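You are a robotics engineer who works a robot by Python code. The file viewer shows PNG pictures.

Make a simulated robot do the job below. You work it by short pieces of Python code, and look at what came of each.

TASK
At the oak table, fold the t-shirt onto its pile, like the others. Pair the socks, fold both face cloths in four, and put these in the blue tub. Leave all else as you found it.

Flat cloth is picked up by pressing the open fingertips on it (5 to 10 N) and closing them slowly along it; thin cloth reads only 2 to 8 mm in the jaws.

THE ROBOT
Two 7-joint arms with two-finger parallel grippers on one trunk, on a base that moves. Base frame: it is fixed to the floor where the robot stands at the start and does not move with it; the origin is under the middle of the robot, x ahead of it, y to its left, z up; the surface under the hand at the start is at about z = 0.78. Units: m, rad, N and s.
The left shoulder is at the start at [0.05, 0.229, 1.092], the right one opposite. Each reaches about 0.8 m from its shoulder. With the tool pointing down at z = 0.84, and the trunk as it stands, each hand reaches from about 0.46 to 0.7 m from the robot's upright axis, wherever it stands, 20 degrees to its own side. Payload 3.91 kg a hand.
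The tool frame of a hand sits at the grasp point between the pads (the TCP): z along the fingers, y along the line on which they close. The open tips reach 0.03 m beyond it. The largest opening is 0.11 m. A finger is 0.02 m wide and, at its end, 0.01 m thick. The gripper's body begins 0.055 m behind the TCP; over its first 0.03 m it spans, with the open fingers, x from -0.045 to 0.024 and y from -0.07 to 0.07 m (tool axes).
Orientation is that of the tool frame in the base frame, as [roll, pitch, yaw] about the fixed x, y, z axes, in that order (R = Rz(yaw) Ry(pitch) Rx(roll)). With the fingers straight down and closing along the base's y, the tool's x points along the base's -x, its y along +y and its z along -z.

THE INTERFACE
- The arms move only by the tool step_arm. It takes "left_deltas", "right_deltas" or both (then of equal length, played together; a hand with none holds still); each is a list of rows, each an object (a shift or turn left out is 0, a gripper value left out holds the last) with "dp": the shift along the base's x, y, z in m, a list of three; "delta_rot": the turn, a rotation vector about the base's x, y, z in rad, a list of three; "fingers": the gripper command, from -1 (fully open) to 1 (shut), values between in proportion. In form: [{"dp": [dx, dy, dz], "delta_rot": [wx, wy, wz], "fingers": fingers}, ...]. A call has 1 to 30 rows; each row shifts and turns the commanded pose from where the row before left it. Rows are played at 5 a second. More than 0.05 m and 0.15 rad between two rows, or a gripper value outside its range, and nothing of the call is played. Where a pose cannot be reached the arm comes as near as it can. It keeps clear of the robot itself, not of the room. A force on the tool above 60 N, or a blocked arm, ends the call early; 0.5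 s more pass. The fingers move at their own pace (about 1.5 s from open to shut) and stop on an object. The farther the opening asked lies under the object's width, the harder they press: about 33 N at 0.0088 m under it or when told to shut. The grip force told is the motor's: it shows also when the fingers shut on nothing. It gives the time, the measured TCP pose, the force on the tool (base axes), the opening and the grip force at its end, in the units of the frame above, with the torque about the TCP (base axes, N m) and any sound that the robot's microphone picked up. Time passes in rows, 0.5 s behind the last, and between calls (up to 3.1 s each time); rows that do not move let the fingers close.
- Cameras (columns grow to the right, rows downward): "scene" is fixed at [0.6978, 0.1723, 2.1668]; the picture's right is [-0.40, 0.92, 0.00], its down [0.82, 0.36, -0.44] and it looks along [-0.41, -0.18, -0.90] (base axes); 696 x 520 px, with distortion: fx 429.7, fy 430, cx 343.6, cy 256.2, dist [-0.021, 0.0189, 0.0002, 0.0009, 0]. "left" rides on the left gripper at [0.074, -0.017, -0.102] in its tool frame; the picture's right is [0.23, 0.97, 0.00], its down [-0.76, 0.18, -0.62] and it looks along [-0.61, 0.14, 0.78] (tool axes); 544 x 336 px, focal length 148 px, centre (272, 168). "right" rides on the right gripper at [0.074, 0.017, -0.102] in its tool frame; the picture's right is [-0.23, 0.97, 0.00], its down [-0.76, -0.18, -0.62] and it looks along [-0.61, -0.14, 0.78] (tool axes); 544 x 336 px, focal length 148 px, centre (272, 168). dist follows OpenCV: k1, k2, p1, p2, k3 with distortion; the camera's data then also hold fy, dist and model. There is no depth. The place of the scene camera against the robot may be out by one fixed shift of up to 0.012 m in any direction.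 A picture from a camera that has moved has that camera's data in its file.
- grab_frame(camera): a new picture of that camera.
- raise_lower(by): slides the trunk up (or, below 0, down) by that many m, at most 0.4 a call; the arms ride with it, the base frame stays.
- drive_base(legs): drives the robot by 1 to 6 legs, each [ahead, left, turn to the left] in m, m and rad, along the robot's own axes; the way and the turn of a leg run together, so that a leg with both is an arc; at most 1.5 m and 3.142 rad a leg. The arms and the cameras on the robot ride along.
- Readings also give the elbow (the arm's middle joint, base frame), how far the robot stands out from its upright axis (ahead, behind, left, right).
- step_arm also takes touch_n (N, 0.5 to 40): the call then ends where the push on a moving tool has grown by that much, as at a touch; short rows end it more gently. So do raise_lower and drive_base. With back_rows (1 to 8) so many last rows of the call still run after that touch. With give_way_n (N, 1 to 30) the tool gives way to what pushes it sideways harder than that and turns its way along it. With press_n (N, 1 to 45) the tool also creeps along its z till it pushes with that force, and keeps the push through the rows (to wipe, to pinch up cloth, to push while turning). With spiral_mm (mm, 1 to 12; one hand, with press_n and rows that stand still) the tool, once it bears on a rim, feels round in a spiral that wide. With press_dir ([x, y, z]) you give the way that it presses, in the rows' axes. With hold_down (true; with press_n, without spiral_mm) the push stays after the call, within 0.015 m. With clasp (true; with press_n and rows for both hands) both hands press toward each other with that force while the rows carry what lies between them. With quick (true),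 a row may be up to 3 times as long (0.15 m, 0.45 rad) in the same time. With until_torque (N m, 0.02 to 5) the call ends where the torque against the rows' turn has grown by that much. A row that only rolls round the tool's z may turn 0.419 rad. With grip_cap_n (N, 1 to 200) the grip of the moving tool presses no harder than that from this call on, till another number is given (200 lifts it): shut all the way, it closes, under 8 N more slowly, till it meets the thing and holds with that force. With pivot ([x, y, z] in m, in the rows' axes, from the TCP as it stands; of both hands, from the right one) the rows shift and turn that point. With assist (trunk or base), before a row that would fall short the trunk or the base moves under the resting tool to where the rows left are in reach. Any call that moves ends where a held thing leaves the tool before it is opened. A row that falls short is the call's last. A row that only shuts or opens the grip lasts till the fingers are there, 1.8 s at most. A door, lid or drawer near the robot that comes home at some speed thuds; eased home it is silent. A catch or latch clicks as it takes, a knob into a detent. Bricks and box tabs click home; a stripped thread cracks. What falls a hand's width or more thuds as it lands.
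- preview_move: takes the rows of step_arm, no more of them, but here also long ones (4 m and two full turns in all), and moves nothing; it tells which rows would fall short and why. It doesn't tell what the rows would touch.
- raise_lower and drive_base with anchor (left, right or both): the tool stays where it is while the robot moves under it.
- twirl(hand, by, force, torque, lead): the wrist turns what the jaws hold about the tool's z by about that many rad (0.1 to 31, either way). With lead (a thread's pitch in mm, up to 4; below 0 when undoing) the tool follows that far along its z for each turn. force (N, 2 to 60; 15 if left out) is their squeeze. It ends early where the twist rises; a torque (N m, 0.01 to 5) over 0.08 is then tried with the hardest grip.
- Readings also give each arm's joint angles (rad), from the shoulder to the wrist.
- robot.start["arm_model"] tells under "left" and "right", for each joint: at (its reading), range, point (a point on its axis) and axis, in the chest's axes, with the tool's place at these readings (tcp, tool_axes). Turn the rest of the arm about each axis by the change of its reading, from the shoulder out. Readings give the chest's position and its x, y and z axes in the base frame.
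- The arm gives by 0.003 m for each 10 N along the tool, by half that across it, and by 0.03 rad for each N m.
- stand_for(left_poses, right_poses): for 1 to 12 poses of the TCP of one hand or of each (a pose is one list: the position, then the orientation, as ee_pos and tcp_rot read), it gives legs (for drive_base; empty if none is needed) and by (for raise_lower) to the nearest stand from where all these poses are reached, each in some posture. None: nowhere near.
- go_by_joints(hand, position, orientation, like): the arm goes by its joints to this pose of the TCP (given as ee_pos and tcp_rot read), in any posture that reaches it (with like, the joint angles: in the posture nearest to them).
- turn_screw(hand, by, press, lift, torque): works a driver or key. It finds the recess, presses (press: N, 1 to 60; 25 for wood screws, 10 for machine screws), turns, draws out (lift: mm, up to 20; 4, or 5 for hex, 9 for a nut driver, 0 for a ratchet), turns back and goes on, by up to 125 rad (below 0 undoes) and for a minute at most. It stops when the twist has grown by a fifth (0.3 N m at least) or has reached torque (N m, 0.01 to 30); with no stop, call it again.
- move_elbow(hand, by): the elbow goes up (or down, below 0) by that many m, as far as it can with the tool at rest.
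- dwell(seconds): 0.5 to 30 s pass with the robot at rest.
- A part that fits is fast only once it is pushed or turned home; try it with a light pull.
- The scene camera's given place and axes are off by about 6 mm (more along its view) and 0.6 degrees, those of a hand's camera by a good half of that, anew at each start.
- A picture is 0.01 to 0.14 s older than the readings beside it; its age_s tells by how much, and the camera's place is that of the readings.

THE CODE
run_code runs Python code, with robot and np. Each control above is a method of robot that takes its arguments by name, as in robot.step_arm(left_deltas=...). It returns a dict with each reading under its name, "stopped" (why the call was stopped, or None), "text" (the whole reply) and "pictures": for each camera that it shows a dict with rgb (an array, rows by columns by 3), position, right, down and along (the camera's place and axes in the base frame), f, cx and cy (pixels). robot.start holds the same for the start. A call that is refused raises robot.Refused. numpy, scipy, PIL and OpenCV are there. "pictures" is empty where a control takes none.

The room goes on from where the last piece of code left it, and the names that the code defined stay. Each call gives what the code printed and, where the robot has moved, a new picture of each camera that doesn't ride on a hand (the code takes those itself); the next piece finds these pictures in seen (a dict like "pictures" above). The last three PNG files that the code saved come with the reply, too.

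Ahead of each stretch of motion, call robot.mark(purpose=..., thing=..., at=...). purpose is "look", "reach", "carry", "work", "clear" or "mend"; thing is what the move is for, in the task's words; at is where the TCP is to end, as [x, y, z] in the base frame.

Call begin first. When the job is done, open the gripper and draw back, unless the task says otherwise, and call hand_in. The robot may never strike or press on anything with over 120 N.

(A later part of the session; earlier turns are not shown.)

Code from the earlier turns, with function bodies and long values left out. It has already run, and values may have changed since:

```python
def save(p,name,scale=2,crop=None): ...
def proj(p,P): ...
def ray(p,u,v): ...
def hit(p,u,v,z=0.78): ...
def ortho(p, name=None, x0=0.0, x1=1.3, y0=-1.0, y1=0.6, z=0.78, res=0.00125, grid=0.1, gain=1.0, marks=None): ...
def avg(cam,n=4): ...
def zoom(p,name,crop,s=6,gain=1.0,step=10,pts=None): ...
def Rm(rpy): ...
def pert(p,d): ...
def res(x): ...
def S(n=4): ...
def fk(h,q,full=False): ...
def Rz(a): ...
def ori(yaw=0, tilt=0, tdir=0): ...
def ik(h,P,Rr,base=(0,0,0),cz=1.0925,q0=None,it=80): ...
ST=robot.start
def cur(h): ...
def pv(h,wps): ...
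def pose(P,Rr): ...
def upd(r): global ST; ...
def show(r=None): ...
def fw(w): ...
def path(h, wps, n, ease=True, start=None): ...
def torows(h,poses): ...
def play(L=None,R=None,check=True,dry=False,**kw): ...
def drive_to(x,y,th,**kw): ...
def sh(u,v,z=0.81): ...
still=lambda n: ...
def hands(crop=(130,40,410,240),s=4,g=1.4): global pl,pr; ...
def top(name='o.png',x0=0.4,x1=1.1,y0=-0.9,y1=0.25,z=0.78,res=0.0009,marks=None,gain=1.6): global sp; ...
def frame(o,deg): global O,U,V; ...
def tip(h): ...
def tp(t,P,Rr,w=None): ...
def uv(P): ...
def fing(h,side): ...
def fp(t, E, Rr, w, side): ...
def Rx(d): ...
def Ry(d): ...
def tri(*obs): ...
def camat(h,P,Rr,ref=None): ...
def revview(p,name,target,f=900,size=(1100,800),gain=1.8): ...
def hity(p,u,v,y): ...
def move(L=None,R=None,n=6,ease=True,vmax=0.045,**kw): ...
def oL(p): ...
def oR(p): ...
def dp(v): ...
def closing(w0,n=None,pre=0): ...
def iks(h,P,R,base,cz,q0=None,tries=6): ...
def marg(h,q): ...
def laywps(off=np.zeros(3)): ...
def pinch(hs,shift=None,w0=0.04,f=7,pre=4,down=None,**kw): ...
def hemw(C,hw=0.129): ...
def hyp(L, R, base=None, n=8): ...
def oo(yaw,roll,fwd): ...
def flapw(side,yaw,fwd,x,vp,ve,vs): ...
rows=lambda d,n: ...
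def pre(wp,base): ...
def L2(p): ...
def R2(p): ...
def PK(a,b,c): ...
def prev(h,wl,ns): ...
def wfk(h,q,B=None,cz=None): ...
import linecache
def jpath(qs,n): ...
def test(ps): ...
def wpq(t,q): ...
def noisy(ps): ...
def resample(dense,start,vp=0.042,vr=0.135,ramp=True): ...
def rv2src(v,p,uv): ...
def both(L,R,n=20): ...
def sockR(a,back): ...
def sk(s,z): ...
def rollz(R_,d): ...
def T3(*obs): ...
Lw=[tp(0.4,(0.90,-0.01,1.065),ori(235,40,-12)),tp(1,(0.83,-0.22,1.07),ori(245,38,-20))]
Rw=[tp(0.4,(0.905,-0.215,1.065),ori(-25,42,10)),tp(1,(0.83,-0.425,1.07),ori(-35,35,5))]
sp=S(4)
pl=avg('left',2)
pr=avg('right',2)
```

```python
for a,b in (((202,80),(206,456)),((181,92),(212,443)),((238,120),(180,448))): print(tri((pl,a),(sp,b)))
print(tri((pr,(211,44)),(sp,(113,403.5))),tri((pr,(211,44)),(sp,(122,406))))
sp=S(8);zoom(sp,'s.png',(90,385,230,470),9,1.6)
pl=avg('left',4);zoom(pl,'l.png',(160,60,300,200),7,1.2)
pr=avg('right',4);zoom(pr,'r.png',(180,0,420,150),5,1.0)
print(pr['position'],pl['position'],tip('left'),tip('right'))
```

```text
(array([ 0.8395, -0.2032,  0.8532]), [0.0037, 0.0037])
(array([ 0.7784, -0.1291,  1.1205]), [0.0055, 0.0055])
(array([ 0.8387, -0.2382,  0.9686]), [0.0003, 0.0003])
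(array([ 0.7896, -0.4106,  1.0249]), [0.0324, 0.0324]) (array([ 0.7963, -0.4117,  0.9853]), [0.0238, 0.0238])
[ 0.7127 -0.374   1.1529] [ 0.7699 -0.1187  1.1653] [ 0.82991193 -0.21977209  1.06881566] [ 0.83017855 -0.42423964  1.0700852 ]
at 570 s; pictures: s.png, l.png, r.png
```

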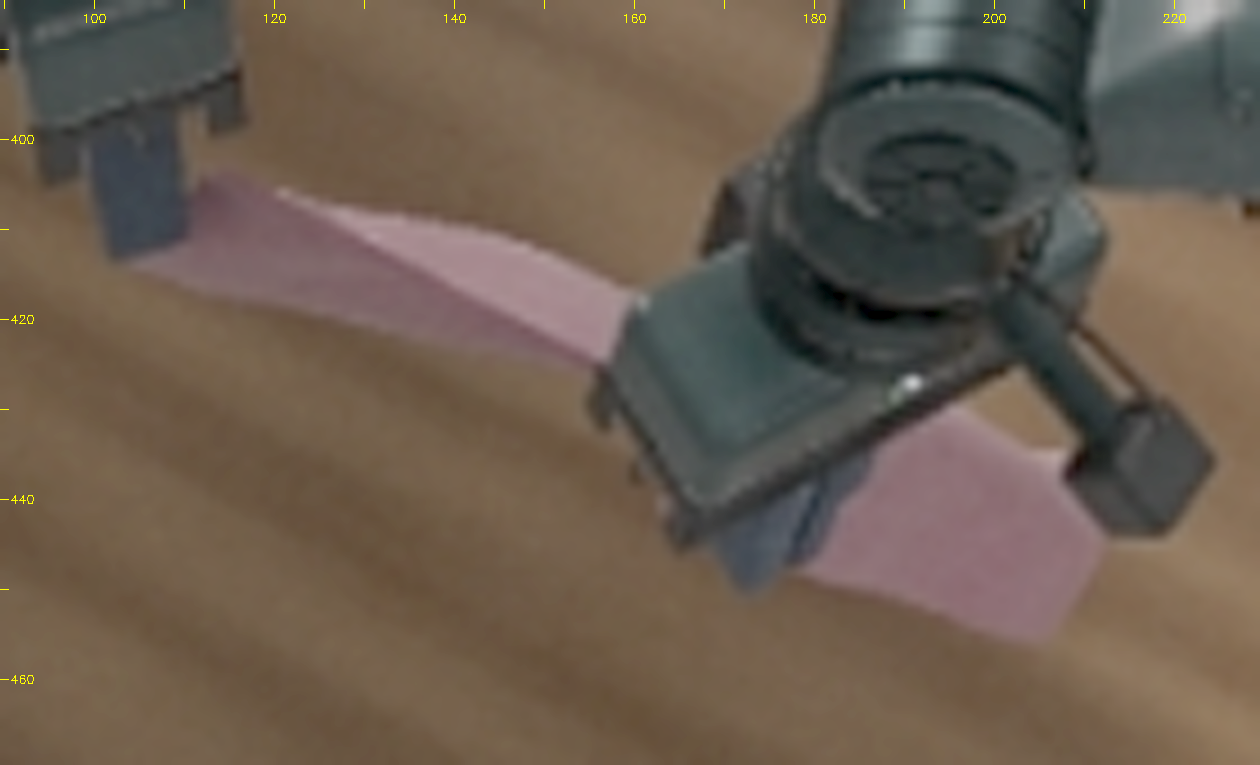

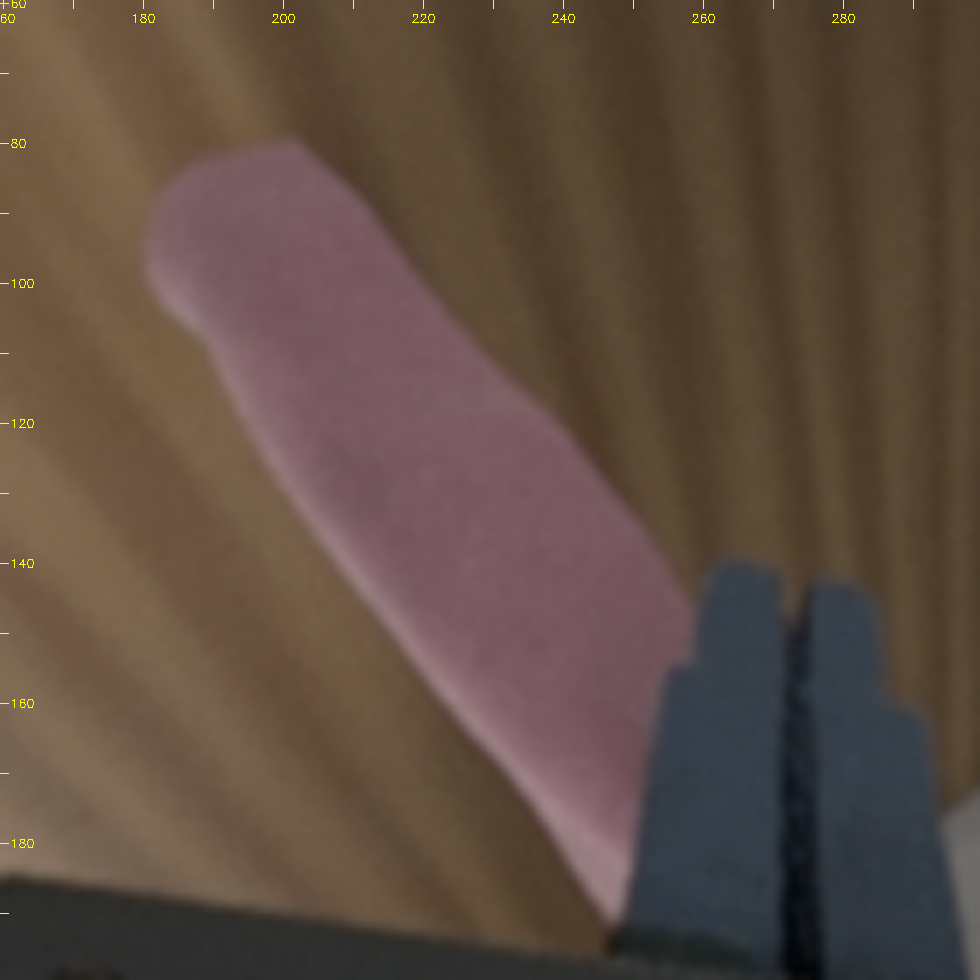

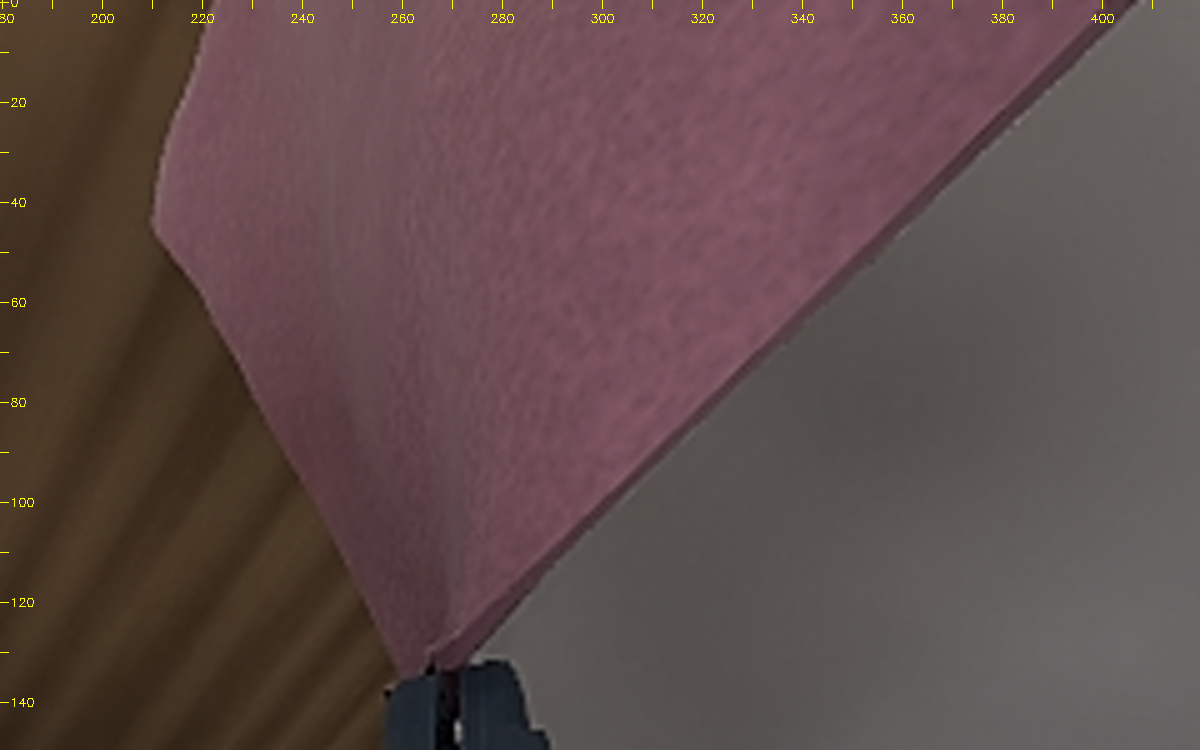

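```python
for uv in ((211,44),(222,0),(405,0),(340,62)):
    d=ray(pr,*uv);d/=np.linalg.norm(d);print(uv,np.round(d,2),[tuple(np.round(pr['position']+d*s,3)) for s in (0.15,0.2,0.25,0.3,0.35)])
pts=[pr['position']+ray(pr,211,44)/np.linalg.norm(ray(pr,211,44))*s for s in (0.2,0.25,0.3,0.33,0.36)]
zoom(sp,'s.png',(90,385,230,470),9,1.6,pts=pts)
print(proj(pr,[tip('left'),(tip('left')+tip('right'))/2]))
```

```text
(211, 44) [ 0.35 -0.13 -0.93] [(np.float64(0.765), np.float64(-0.393), np.float64(1.014)), (np.float64(0.782), np.float64(-0.4), np.float64(0.967)), (np.float64(0.8), np.float64(-0.406), np.float64(0.921)), (np.float64(0.817), np.float64(-0.413), np.float64(0.874)), (np.float64(0.834), np.float64(-0.419), np.float64(0.828))]
(222, 0) [ 0.32  0.04 -0.95] [(np.float64(0.761), np.float64(-0.368), np.float64(1.011)), (np.float64(0.777), np.float64(-0.366), np.float64(0.964)), (np.float64(0.793), np.float64(-0.365), np.float64(0.916)), (np.float64(0.809), np.float64(-0.363), np.float64(0.869)), (np.float64(0.825), np.float64(-0.361), np.float64(0.822))]
(405, 0) [ 0.71  0.49 -0.51] [(np.float64(0.819), np.float64(-0.3), np.float64(1.076)), (np.float64(0.854), np.float64(-0.276), np.float64(1.051)), (np.float64(0.889), np.float64(-0.251), np.float64(1.025)), (np.float64(0.924), np.float64(-0.226), np.float64(1.0)), (np.float64(0.96), np.float64(-0.202), np.float64(0.974))]
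(340, 62) [ 0.77  0.24 -0.59] [(np.float64(0.828), np.float64(-0.338), np.float64(1.064)), (np.float64(0.867), np.float64(-0.326), np.float64(1.035)), (np.float64(0.905), np.float64(-0.314), np.float64(1.005)), (np.float64(0.944), np.float64(-0.301), np.float64(0.976)), (np.float64(0.982), np.float64(-0.289), np.float64(0.946))]
[[ 583.82896435 -189.59870138]
 [ 363.68274751   46.60076693]]
at 570 s; pictures: s.png
```

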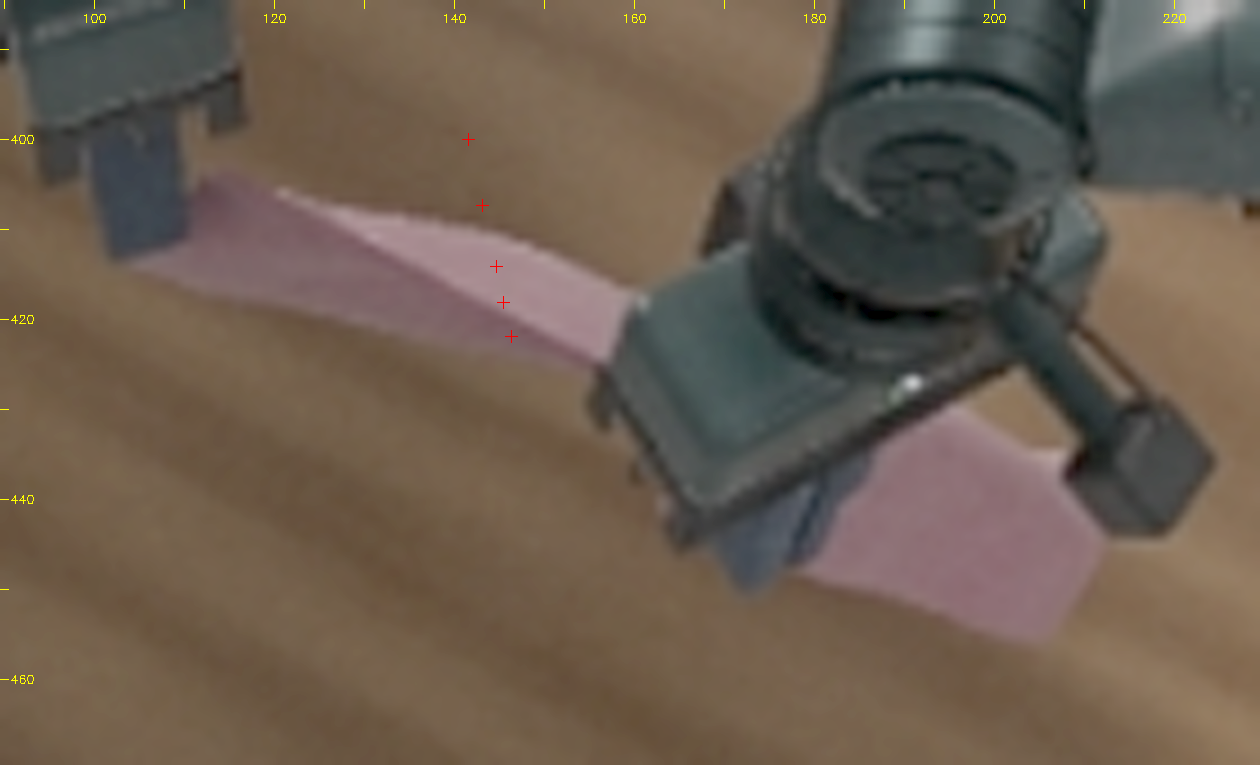

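```python
YC=-0.275;HW=0.1025
def LO(tilt,yaw=250): return ori(yaw,tilt,0)
def RO(tilt,yaw=-45): return ori(yaw,tilt,0)
for base in ((0.12,-0.14,0.0),(0.10,-0.14,-0.1),(0.14,-0.14,-0.1)):
    seq=[(0.53,1.04,10),(0.60,0.98,10),(0.70,0.89,15),(0.77,0.83,20),(0.70,0.87,20),(0.62,0.86,25),(0.565,0.80,32)]
    Lw=[tp(0,(x,YC+HW,z),LO(t)) for x,z,t in seq];Rw=[tp(0,(x,YC-HW,z),RO(t)) for x,z,t in seq]
    print(base,hyp(Lw,Rw,base)[:400])
```

```text
(0.12, -0.14, 0.0) every row is in reach
(0.1, -0.14, -0.1) every row is in reach
(0.14, -0.14, -0.1) every row is in reach
at 570 s; pictures: scene
```

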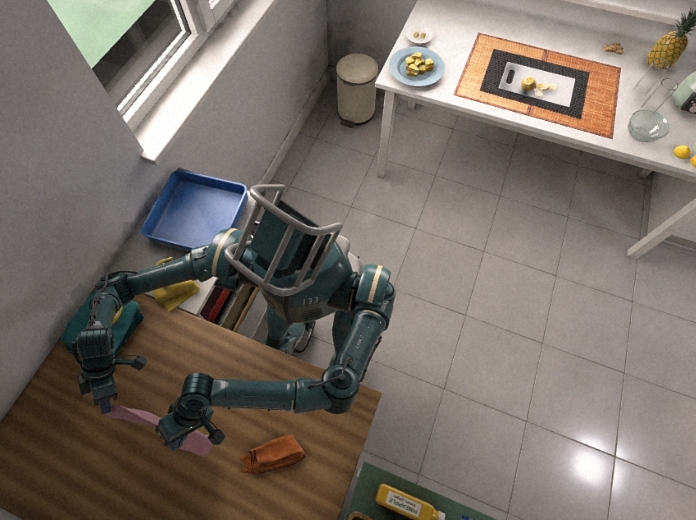

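```python
robot.mark(purpose='carry',thing='pink face cloth',at=[0.73,YC,0.87])
r=drive_to(0.12,-0.14,0.0);show(ST)
def two(seq,yc=YC,hw=HW,lo=LO,ro=RO):
    return [tp(t,(x,yc+hw,z),lo(tl)) for t,x,z,tl in seq],[tp(t,(x,yc-hw,z),ro(tl)) for t,x,z,tl in seq]
Lw,Rw=two([(0.33,0.53,1.04,12),(0.45,0.545,1.005,12),(0.62,0.61,0.955,12),(0.82,0.69,0.895,15),(1,0.745,0.85,18)])
r=move(L=Lw,R=Rw,n=18);show(ST)
sp=S(4);ortho(sp,'o.png',x0=0.45,x1=0.85,y0=-0.5,y1=-0.05,z=0.785,res=0.0005,grid=0.05,gain=1.6)
pl=avg('left',2);pr=avg('right',2)
zoom(pl,'l.png',(0,0,544,260),2,1.3);zoom(pr,'r.png',(0,0,544,260),2,1.3)
```

```text
t 571.3 stopped None base [0.1189, -0.1409, -0.003] chest [0.1224, -0.1398, 1.0453] out [0.56, 0.3, 0.3, 0.56]
left [0.6537, -0.2722, 1.0931] [2.476, -0.049, 1.014] F [-0.2, -0.1, -0.3] w 0.0026 33.1 q [ 2.   -0.02 -1.49  1.22 -1.67  1.31  2.31] el [0.455, 0.0599, 1.174]
right [0.6242, -0.4826, 1.0943] [2.718, 0.452, 2.284] F [0.0, 1.2, 0.6] w 0.0029 33.4 q [ 1.52  1.02 -0.8   1.78  1.26 -1.83  1.34] el [0.346, -0.6261, 1.0511]
t 576.6 stopped None base [0.1219, -0.1419, -0.005] chest [0.1221, -0.1398, 1.0451] out [0.65, 0.3, 0.3, 0.47]
left [0.7357, -0.1724, 0.8784] [2.849, -0.105, 1.234] F [0.0, 1.0, 0.2] w 0.0026 33.1 q [ 1.67 -0.04 -1.72  0.89 -1.65  1.33  2.18] el [0.4811, 0.0549, 1.0721]
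right [0.7357, -0.378, 0.8782] [2.911, 0.222, 2.334] F [-0.2, -0.2, 0.5] w 0.002 33.3 q [ 1.58  0.66 -1.54  1.32  1.37 -1.36  1.46] el [0.4269, -0.5458, 1.0468]
at 577 s; pictures: scene, o.png, l.png, r.png
```

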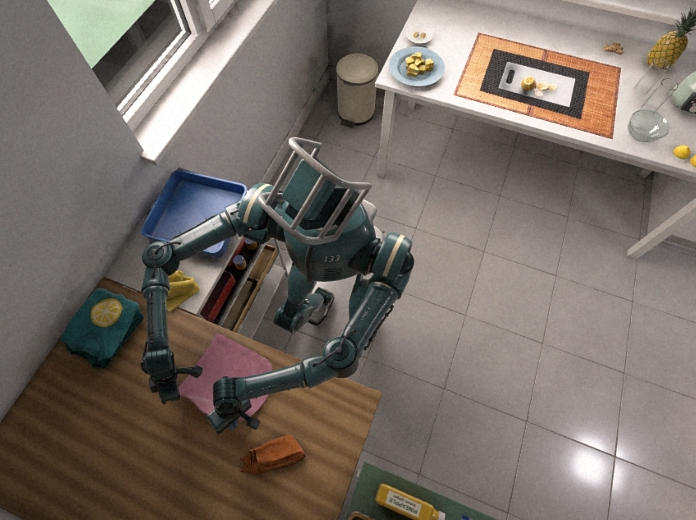

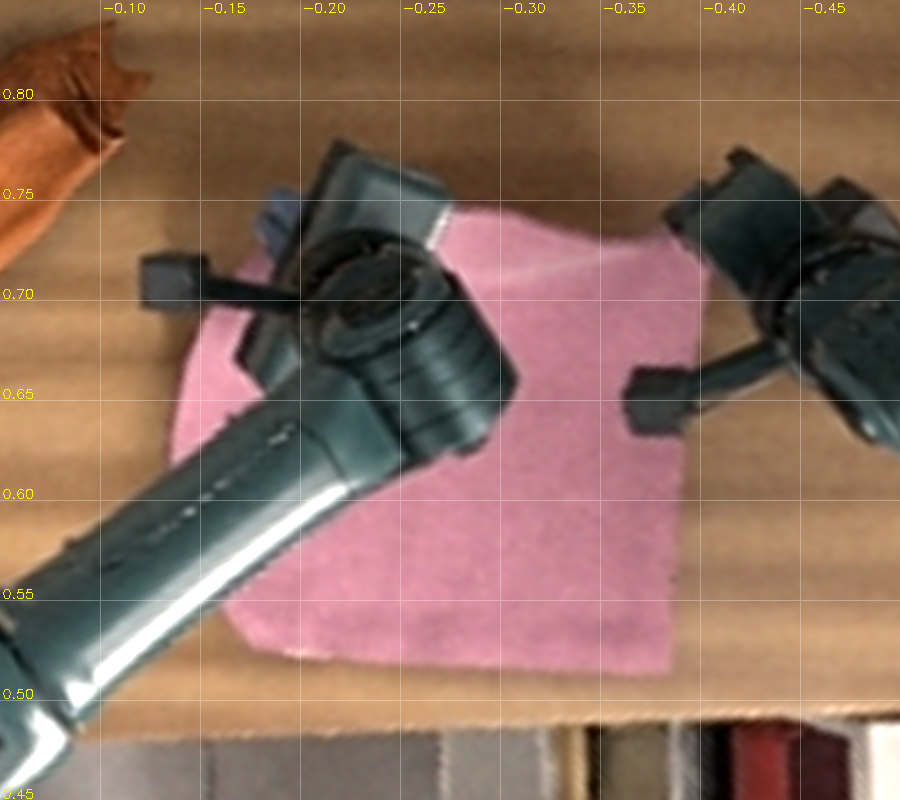

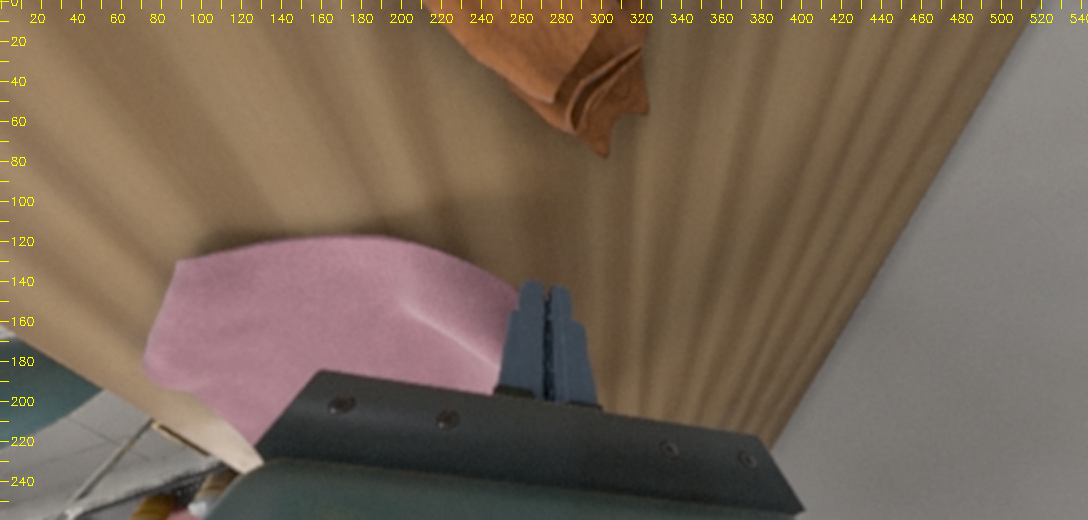

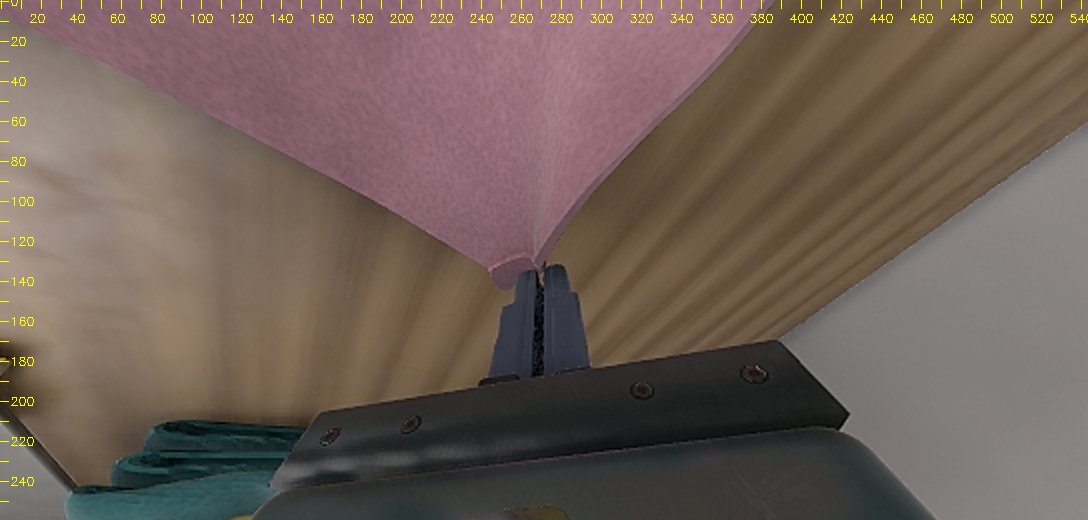

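```python
robot.mark(purpose='work',thing='pink face cloth',at=[0.77,YC,0.87])
HW=0.1125;YC=-0.27
def LO(tilt,yaw=265): return ori(yaw,tilt,0)
Lw,Rw=two([(0.2,0.63,0.97,12),(0.42,0.47,1.02,5),(0.56,0.455,0.93,5),(0.78,0.60,0.86,12),(1,0.765,0.84,18)],YC,HW,LO,RO)
print(both(Lw,Rw,24))
r=move(L=Lw,R=Rw,n=26,vmax=0.049);show(ST)
sp=S(4);ortho(sp,'o.png',x0=0.45,x1=0.85,y0=-0.5,y1=-0.05,z=0.785,res=0.0005,grid=0.05,gain=1.6)
pl=avg('left',2);pr=avg('right',2)
ortho(pl,'l.png',x0=0.45,x1=0.85,y0=-0.5,y1=-0.05,z=0.785,res=0.0005,grid=0.05,gain=1.6);zoom(pr,'r.png',(0,0,544,260),2,1.3)
```

```text
every row is in reach
t 582.3 stopped None base [0.1219, -0.1419, -0.005] chest [0.1219, -0.1399, 1.0479] out [0.67, 0.3, 0.3, 0.45]
left [0.7549, -0.1585, 0.8685] [2.828, -0.028, 1.492] F [-0.4, -0.5, 0.1] w 0.0026 32.8 q [ 1.82 -0.13 -2.19  0.78 -1.16  1.1   2.33] el [0.472, 0.0311, 1.1108]
right [0.7558, -0.3819, 0.8688] [2.924, 0.22, 2.33] F [-0.3, 1.0, 0.8] w 0.002 33.1 q [ 1.57  0.6  -1.57  1.19  1.39 -1.32  1.39] el [0.4371, -0.5289, 1.0481]
at 582 s; pictures: scene, o.png, l.png, r.png
```

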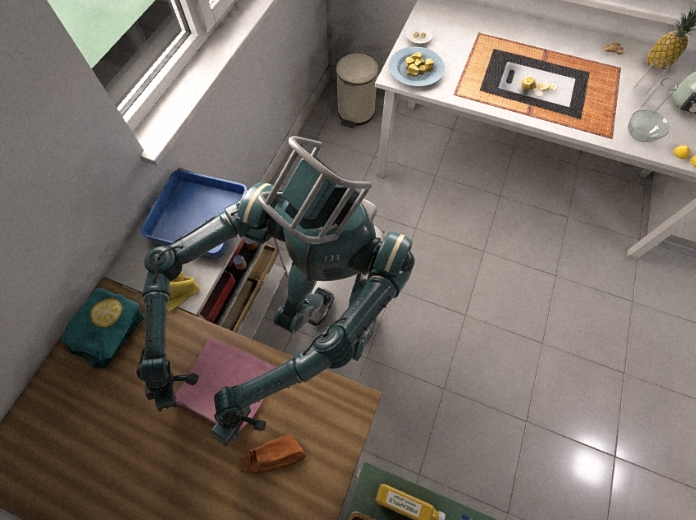

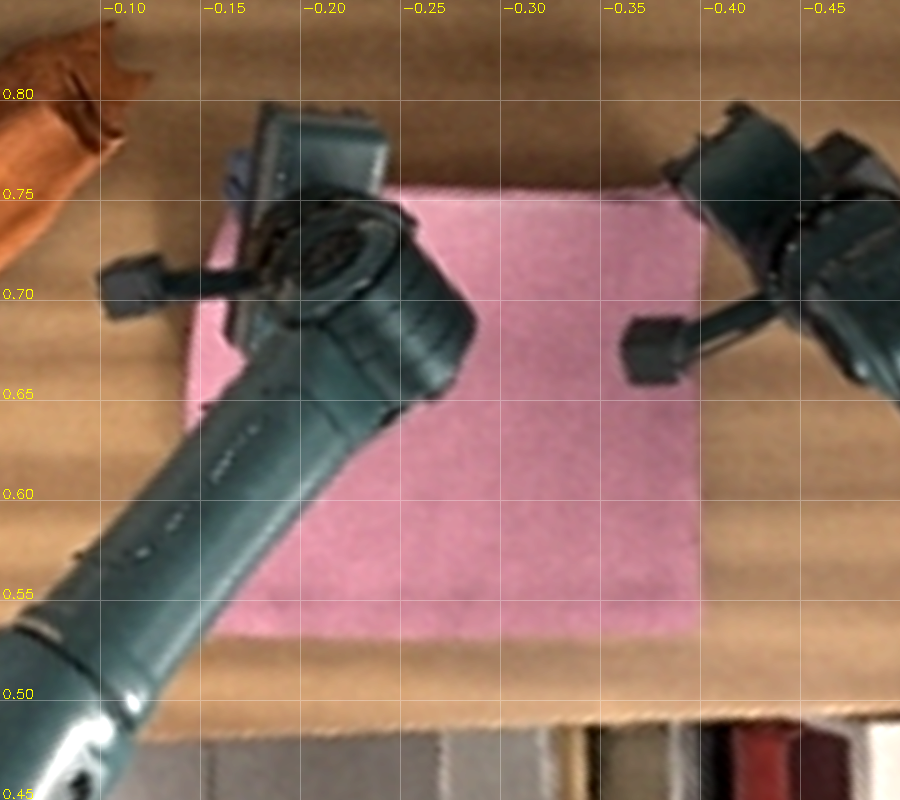

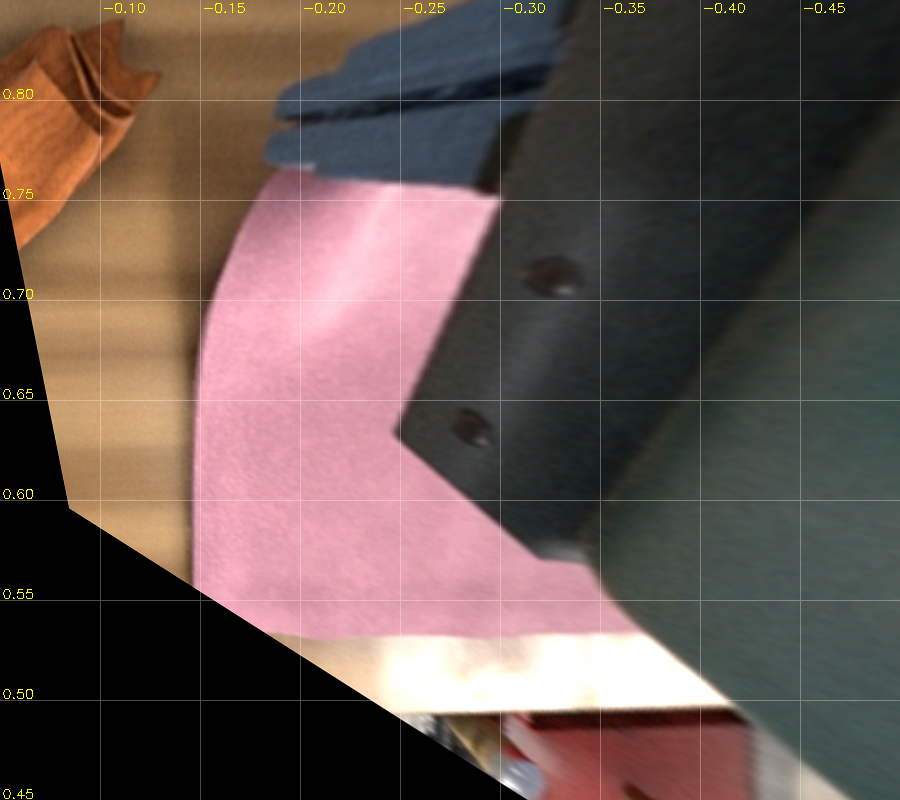

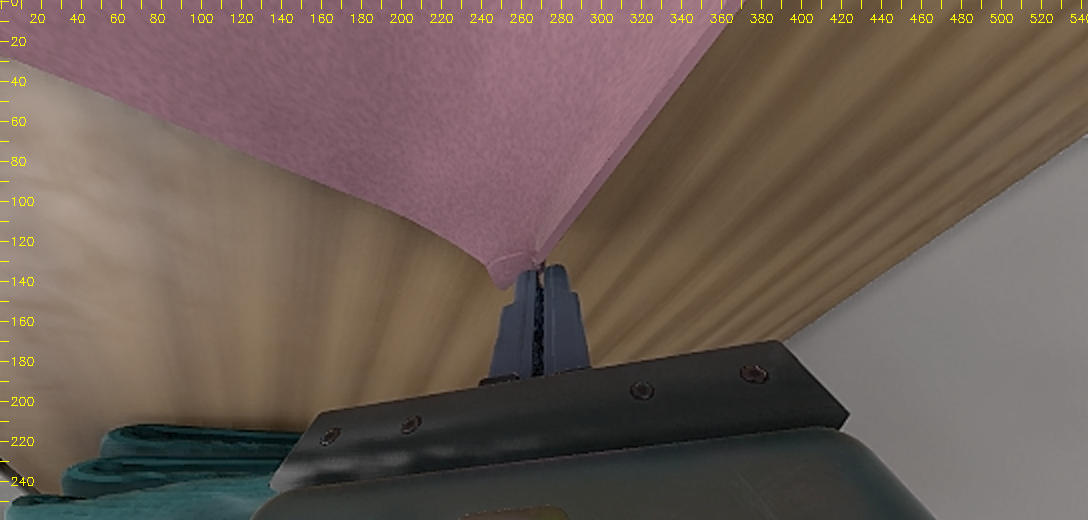

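```python
robot.mark(purpose='work',thing='pink face cloth',at=[0.53,YC,0.825])
Lw,Rw=two([(0.25,0.72,0.868,18),(0.5,0.645,0.872,22),(0.75,0.58,0.842,27),(1,0.546,0.801,32)],YC,HW,LO,RO)
r=move(L=Lw,R=Rw,n=12);show(ST)
sp=S(4);ortho(sp,'o.png',x0=0.45,x1=0.75,y0=-0.45,y1=-0.08,z=0.788,res=0.0004,grid=0.05,gain=1.6)
hands()
```

```text
t 586.2 stopped None base [0.122, -0.1419, -0.005] chest [0.1221, -0.1399, 1.0453] out [0.44, 0.3, 0.33, 0.57]
left [0.5307, -0.1578, 0.8263] [2.588, -0.047, 1.496] F [0.1, -0.9, -0.1] w 0.0026 33.0 q [ 1.1   0.21 -1.35  2.01 -2.53  1.88  3.01] el [0.4499, 0.1319, 0.911]
right [0.53, -0.3821, 0.8262] [2.726, 0.378, 2.278] F [0.0, 1.7, 1.0] w 0.002 32.9 q [ 1.48  1.2  -1.71  2.37  0.85 -1.26  2.09] el [0.2999, -0.651, 1.03]
at 586 s; pictures: scene, o.png, l.png, r.png
```

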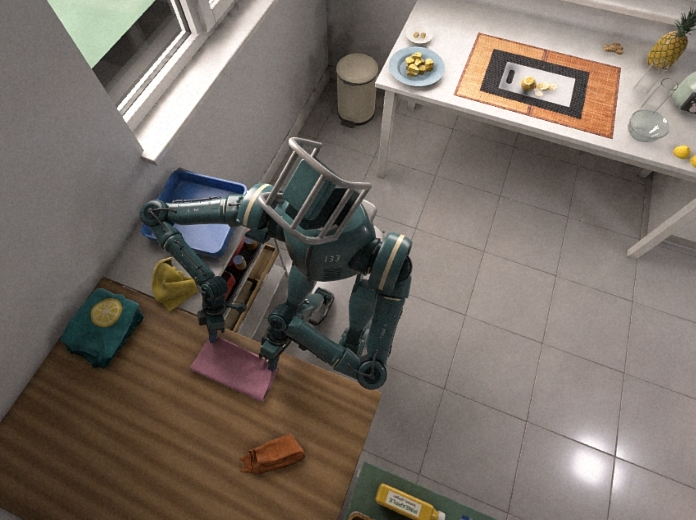

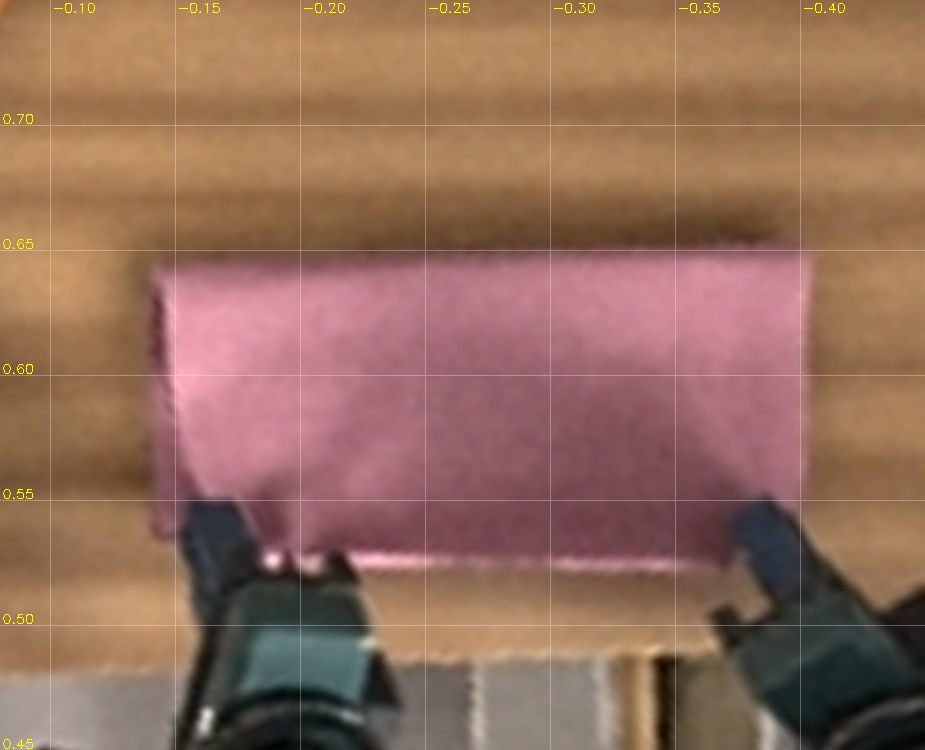

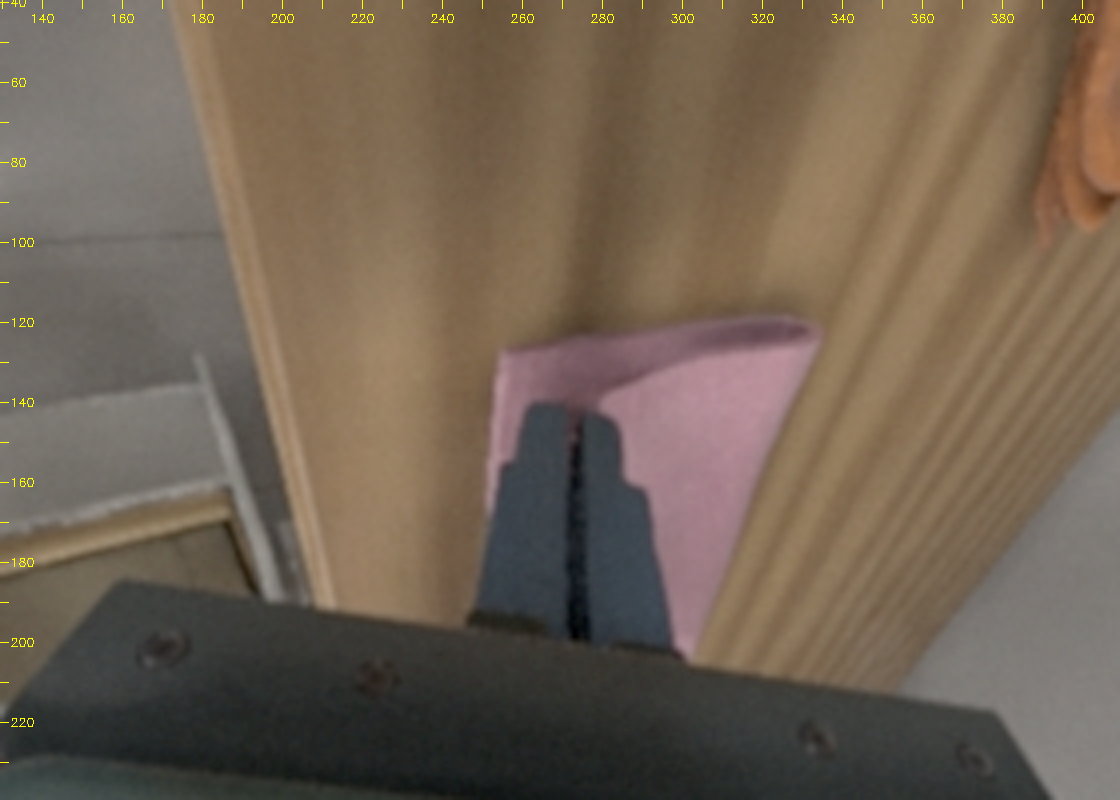

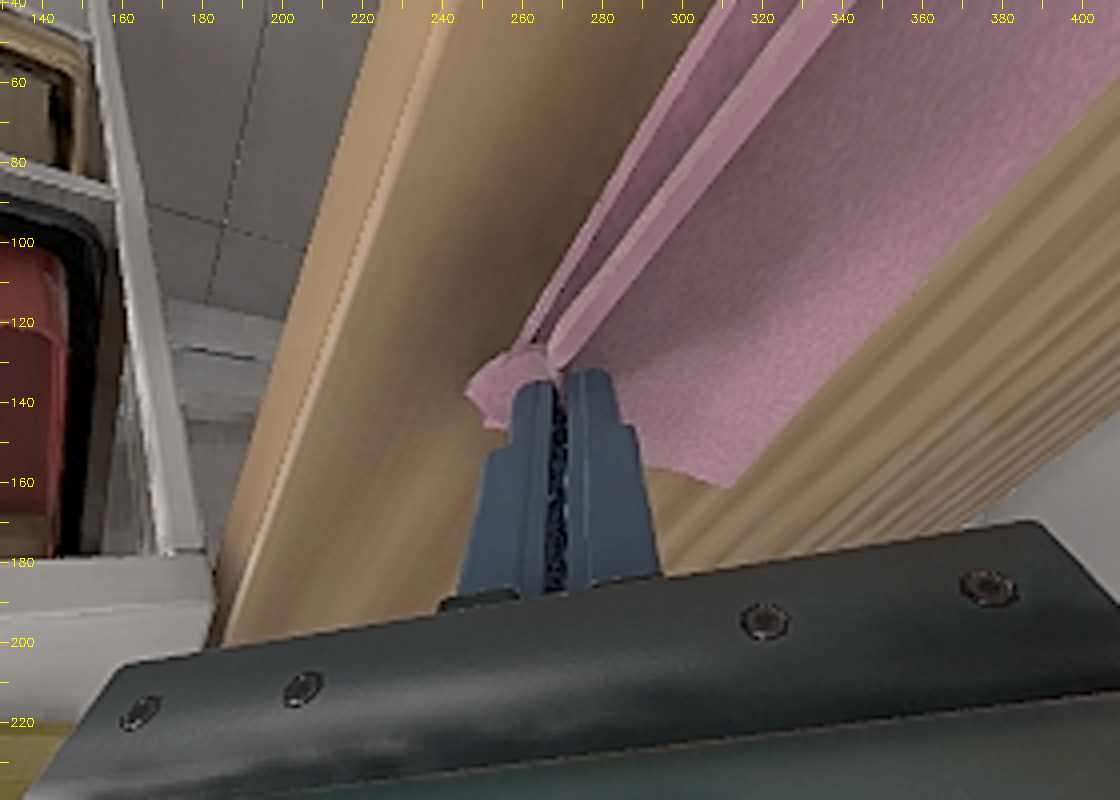

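```python
robot.mark(purpose='clear',thing='pink face cloth',at=[0.588,-0.392,0.85])
fl=fing('left',[1,0,0]);fr=fing('right',[1,0,0]);Rl=cur('left')[1];Rr_=cur('right')[1]
Lw=[fp(0.3,fl+[-0.002,0.002,0.006],Rl,0.024,[1,0,0]),fp(0.5,fl+[-0.018,0.004,0.028],LO(28,255),0.028,[1,0,0]),tp(1,(0.60,-0.04,0.93),ori(205,10,0),0.034)]
Rw=[fp(0.3,fr+[0,0,0.008],Rr_,0.024,[1,0,0]),fp(0.55,fr+[-0.006,-0.004,0.036],ori(-32,22,0),0.03,[1,0,0]),tp(1,(0.588,-0.392,0.825),ori(0),0.036)]
print(both(Lw,Rw,12))
r=move(L=Lw,R=Rw,n=12,ease=False);show(ST)
sp=S(4);ortho(sp,'o.png',x0=0.45,x1=0.75,y0=-0.45,y1=-0.08,z=0.788,res=0.0004,grid=0.05,gain=1.6)
pr=avg('right',3);ortho(pr,'r.png',x0=0.48,x1=0.70,y0=-0.45,y1=-0.1,z=0.787,res=0.0003,grid=0.02,gain=1.4)
pl=avg('left',3);ortho(pl,'l.png',x0=0.45,x1=0.75,y0=-0.45,y1=-0.08,z=0.788,res=0.0004,grid=0.05,gain=1.4)
```

```text
every row is in reach
t 589.7 stopped None base [0.1219, -0.1419, -0.005] chest [0.122, -0.1399, 1.0412] out [0.54, 0.3, 0.43, 0.53]
left [0.5949, -0.0391, 0.9601] [3.058, -0.154, 0.449] F [-0.1, 0.8, 0.3] w 0.0335 0.1 q [ 1.66  0.54 -1.34  1.75 -1.61  1.75  1.64] el [0.4479, 0.2301, 1.07]
right [0.5887, -0.3919, 0.8551] [3.136, 0.004, 3.14] F [-0.1, -0.1, 0.1] w 0.0371 0.1 q [ 1.66  0.92 -1.67  1.77  1.62 -1.52  0.84] el [0.3739, -0.6041, 1.057]
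at 590 s; pictures: scene, o.png, r.png, l.png
```

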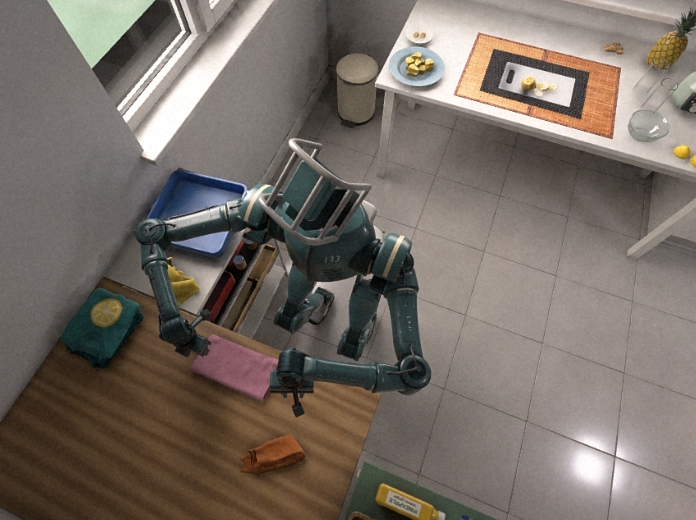

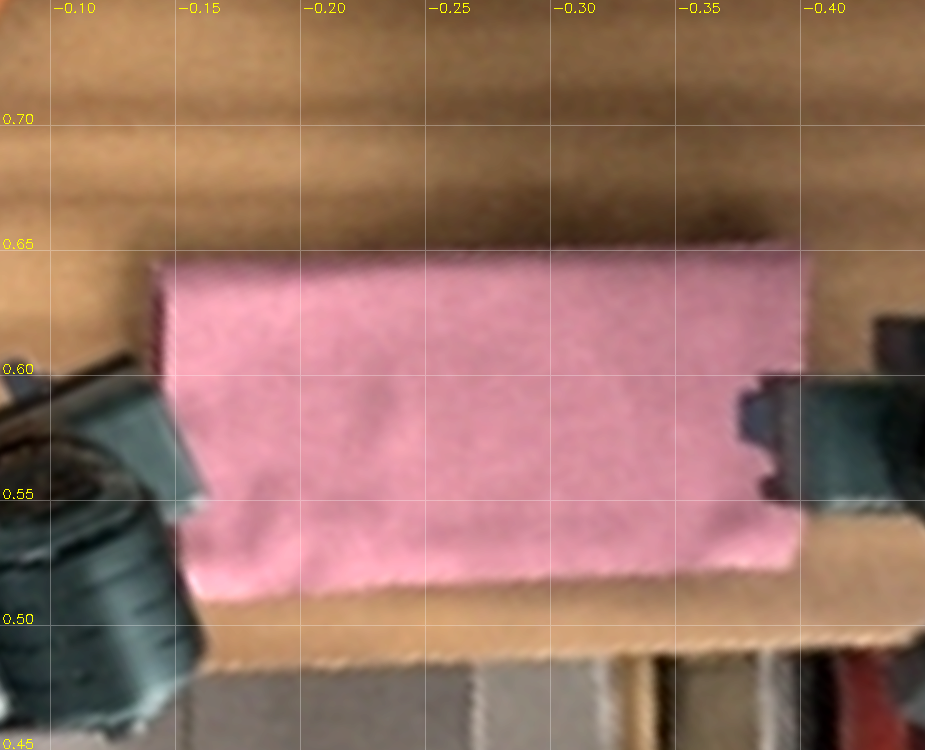

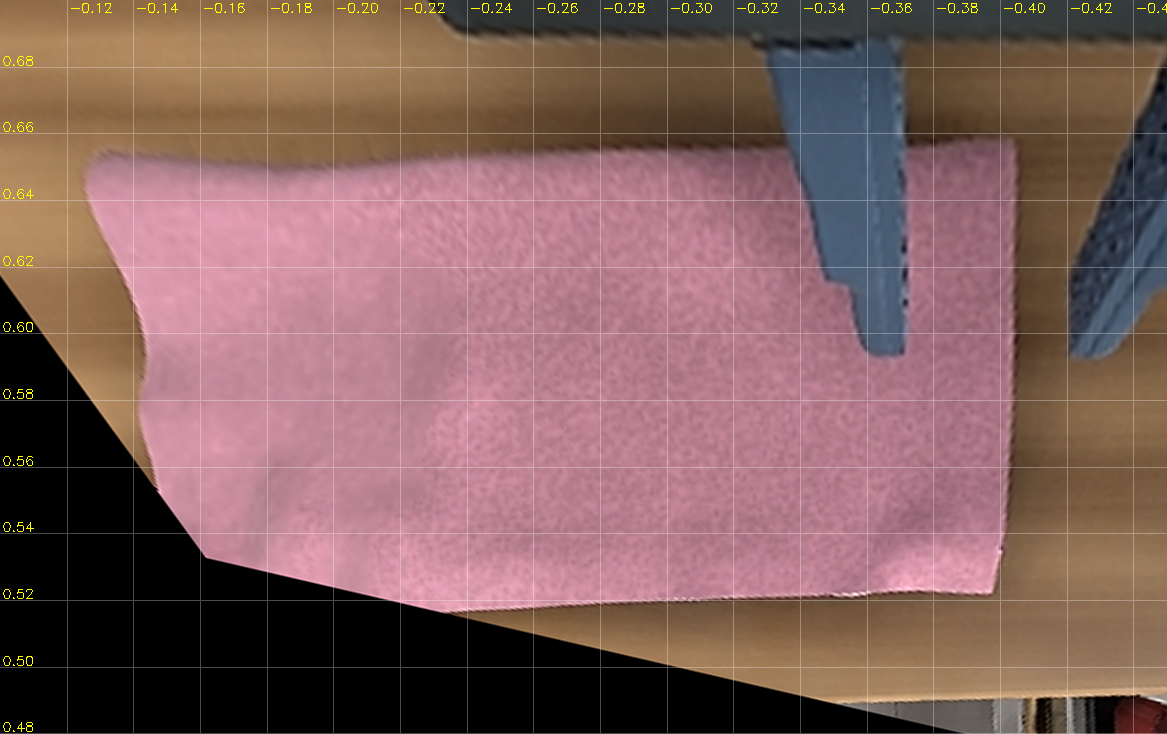

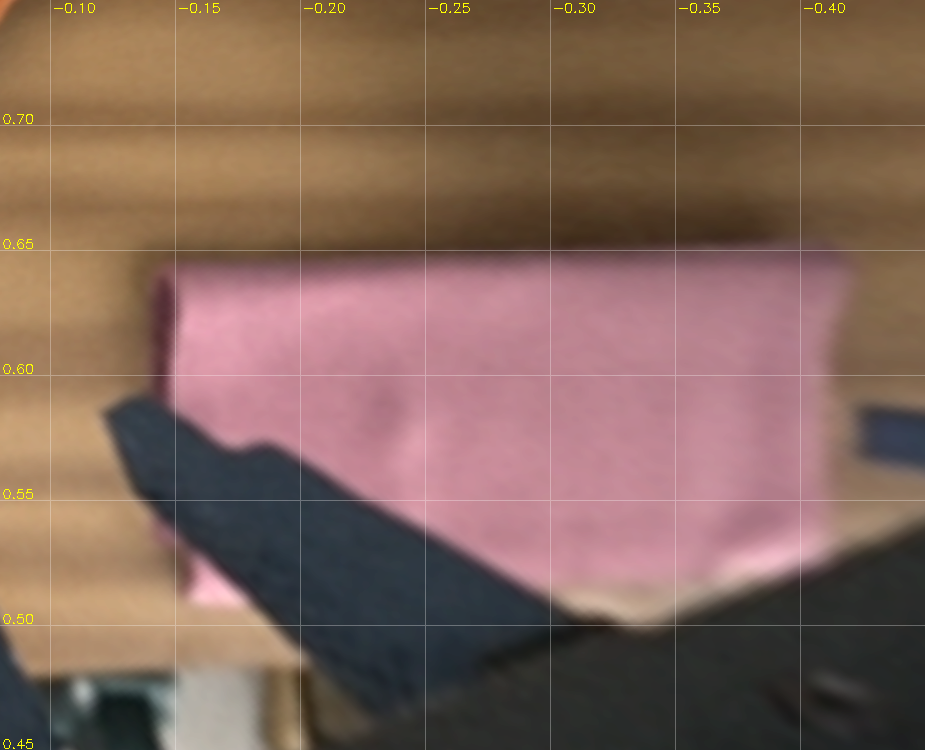

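```python
robot.mark(purpose='reach',thing='pink face cloth',at=[0.588,-0.378,0.812])
r=move(R=[tp(1,(0.588,-0.393,0.787),ori(0),0.036)],n=3)
r=pinch(['right'],shift=[0,0.016,0],w0=0.036,f=8,pre=4)
show(ST);print(tip('right'))
pr=avg('right',3);zoom(pr,'r.png',(170,40,400,200),5,1.3)
```

```text
t 593.2 stopped None base [0.1219, -0.1419, -0.005] chest [0.1215, -0.1397, 1.0412] out [0.54, 0.3, 0.44, 0.52]
left [0.5944, -0.039, 0.9602] [3.058, -0.155, 0.44] F [-0.1, 0.8, 0.3] w 0.0335 0.0 q [ 1.66  0.54 -1.34  1.75 -1.61  1.75  1.64] el [0.4481, 0.2298, 1.0689]
right [0.5883, -0.3779, 0.8163] [-3.141, 0.006, 3.14] F [-0.5, -2.6, 8.5] w 0.0048 14.8 q [ 1.58  0.88 -1.69  1.76  1.55 -1.46  0.88] el [0.3832, -0.5961, 1.0398]
[ 0.58847997 -0.37791807  0.78630055]
at 593 s; pictures: scene, r.png
```

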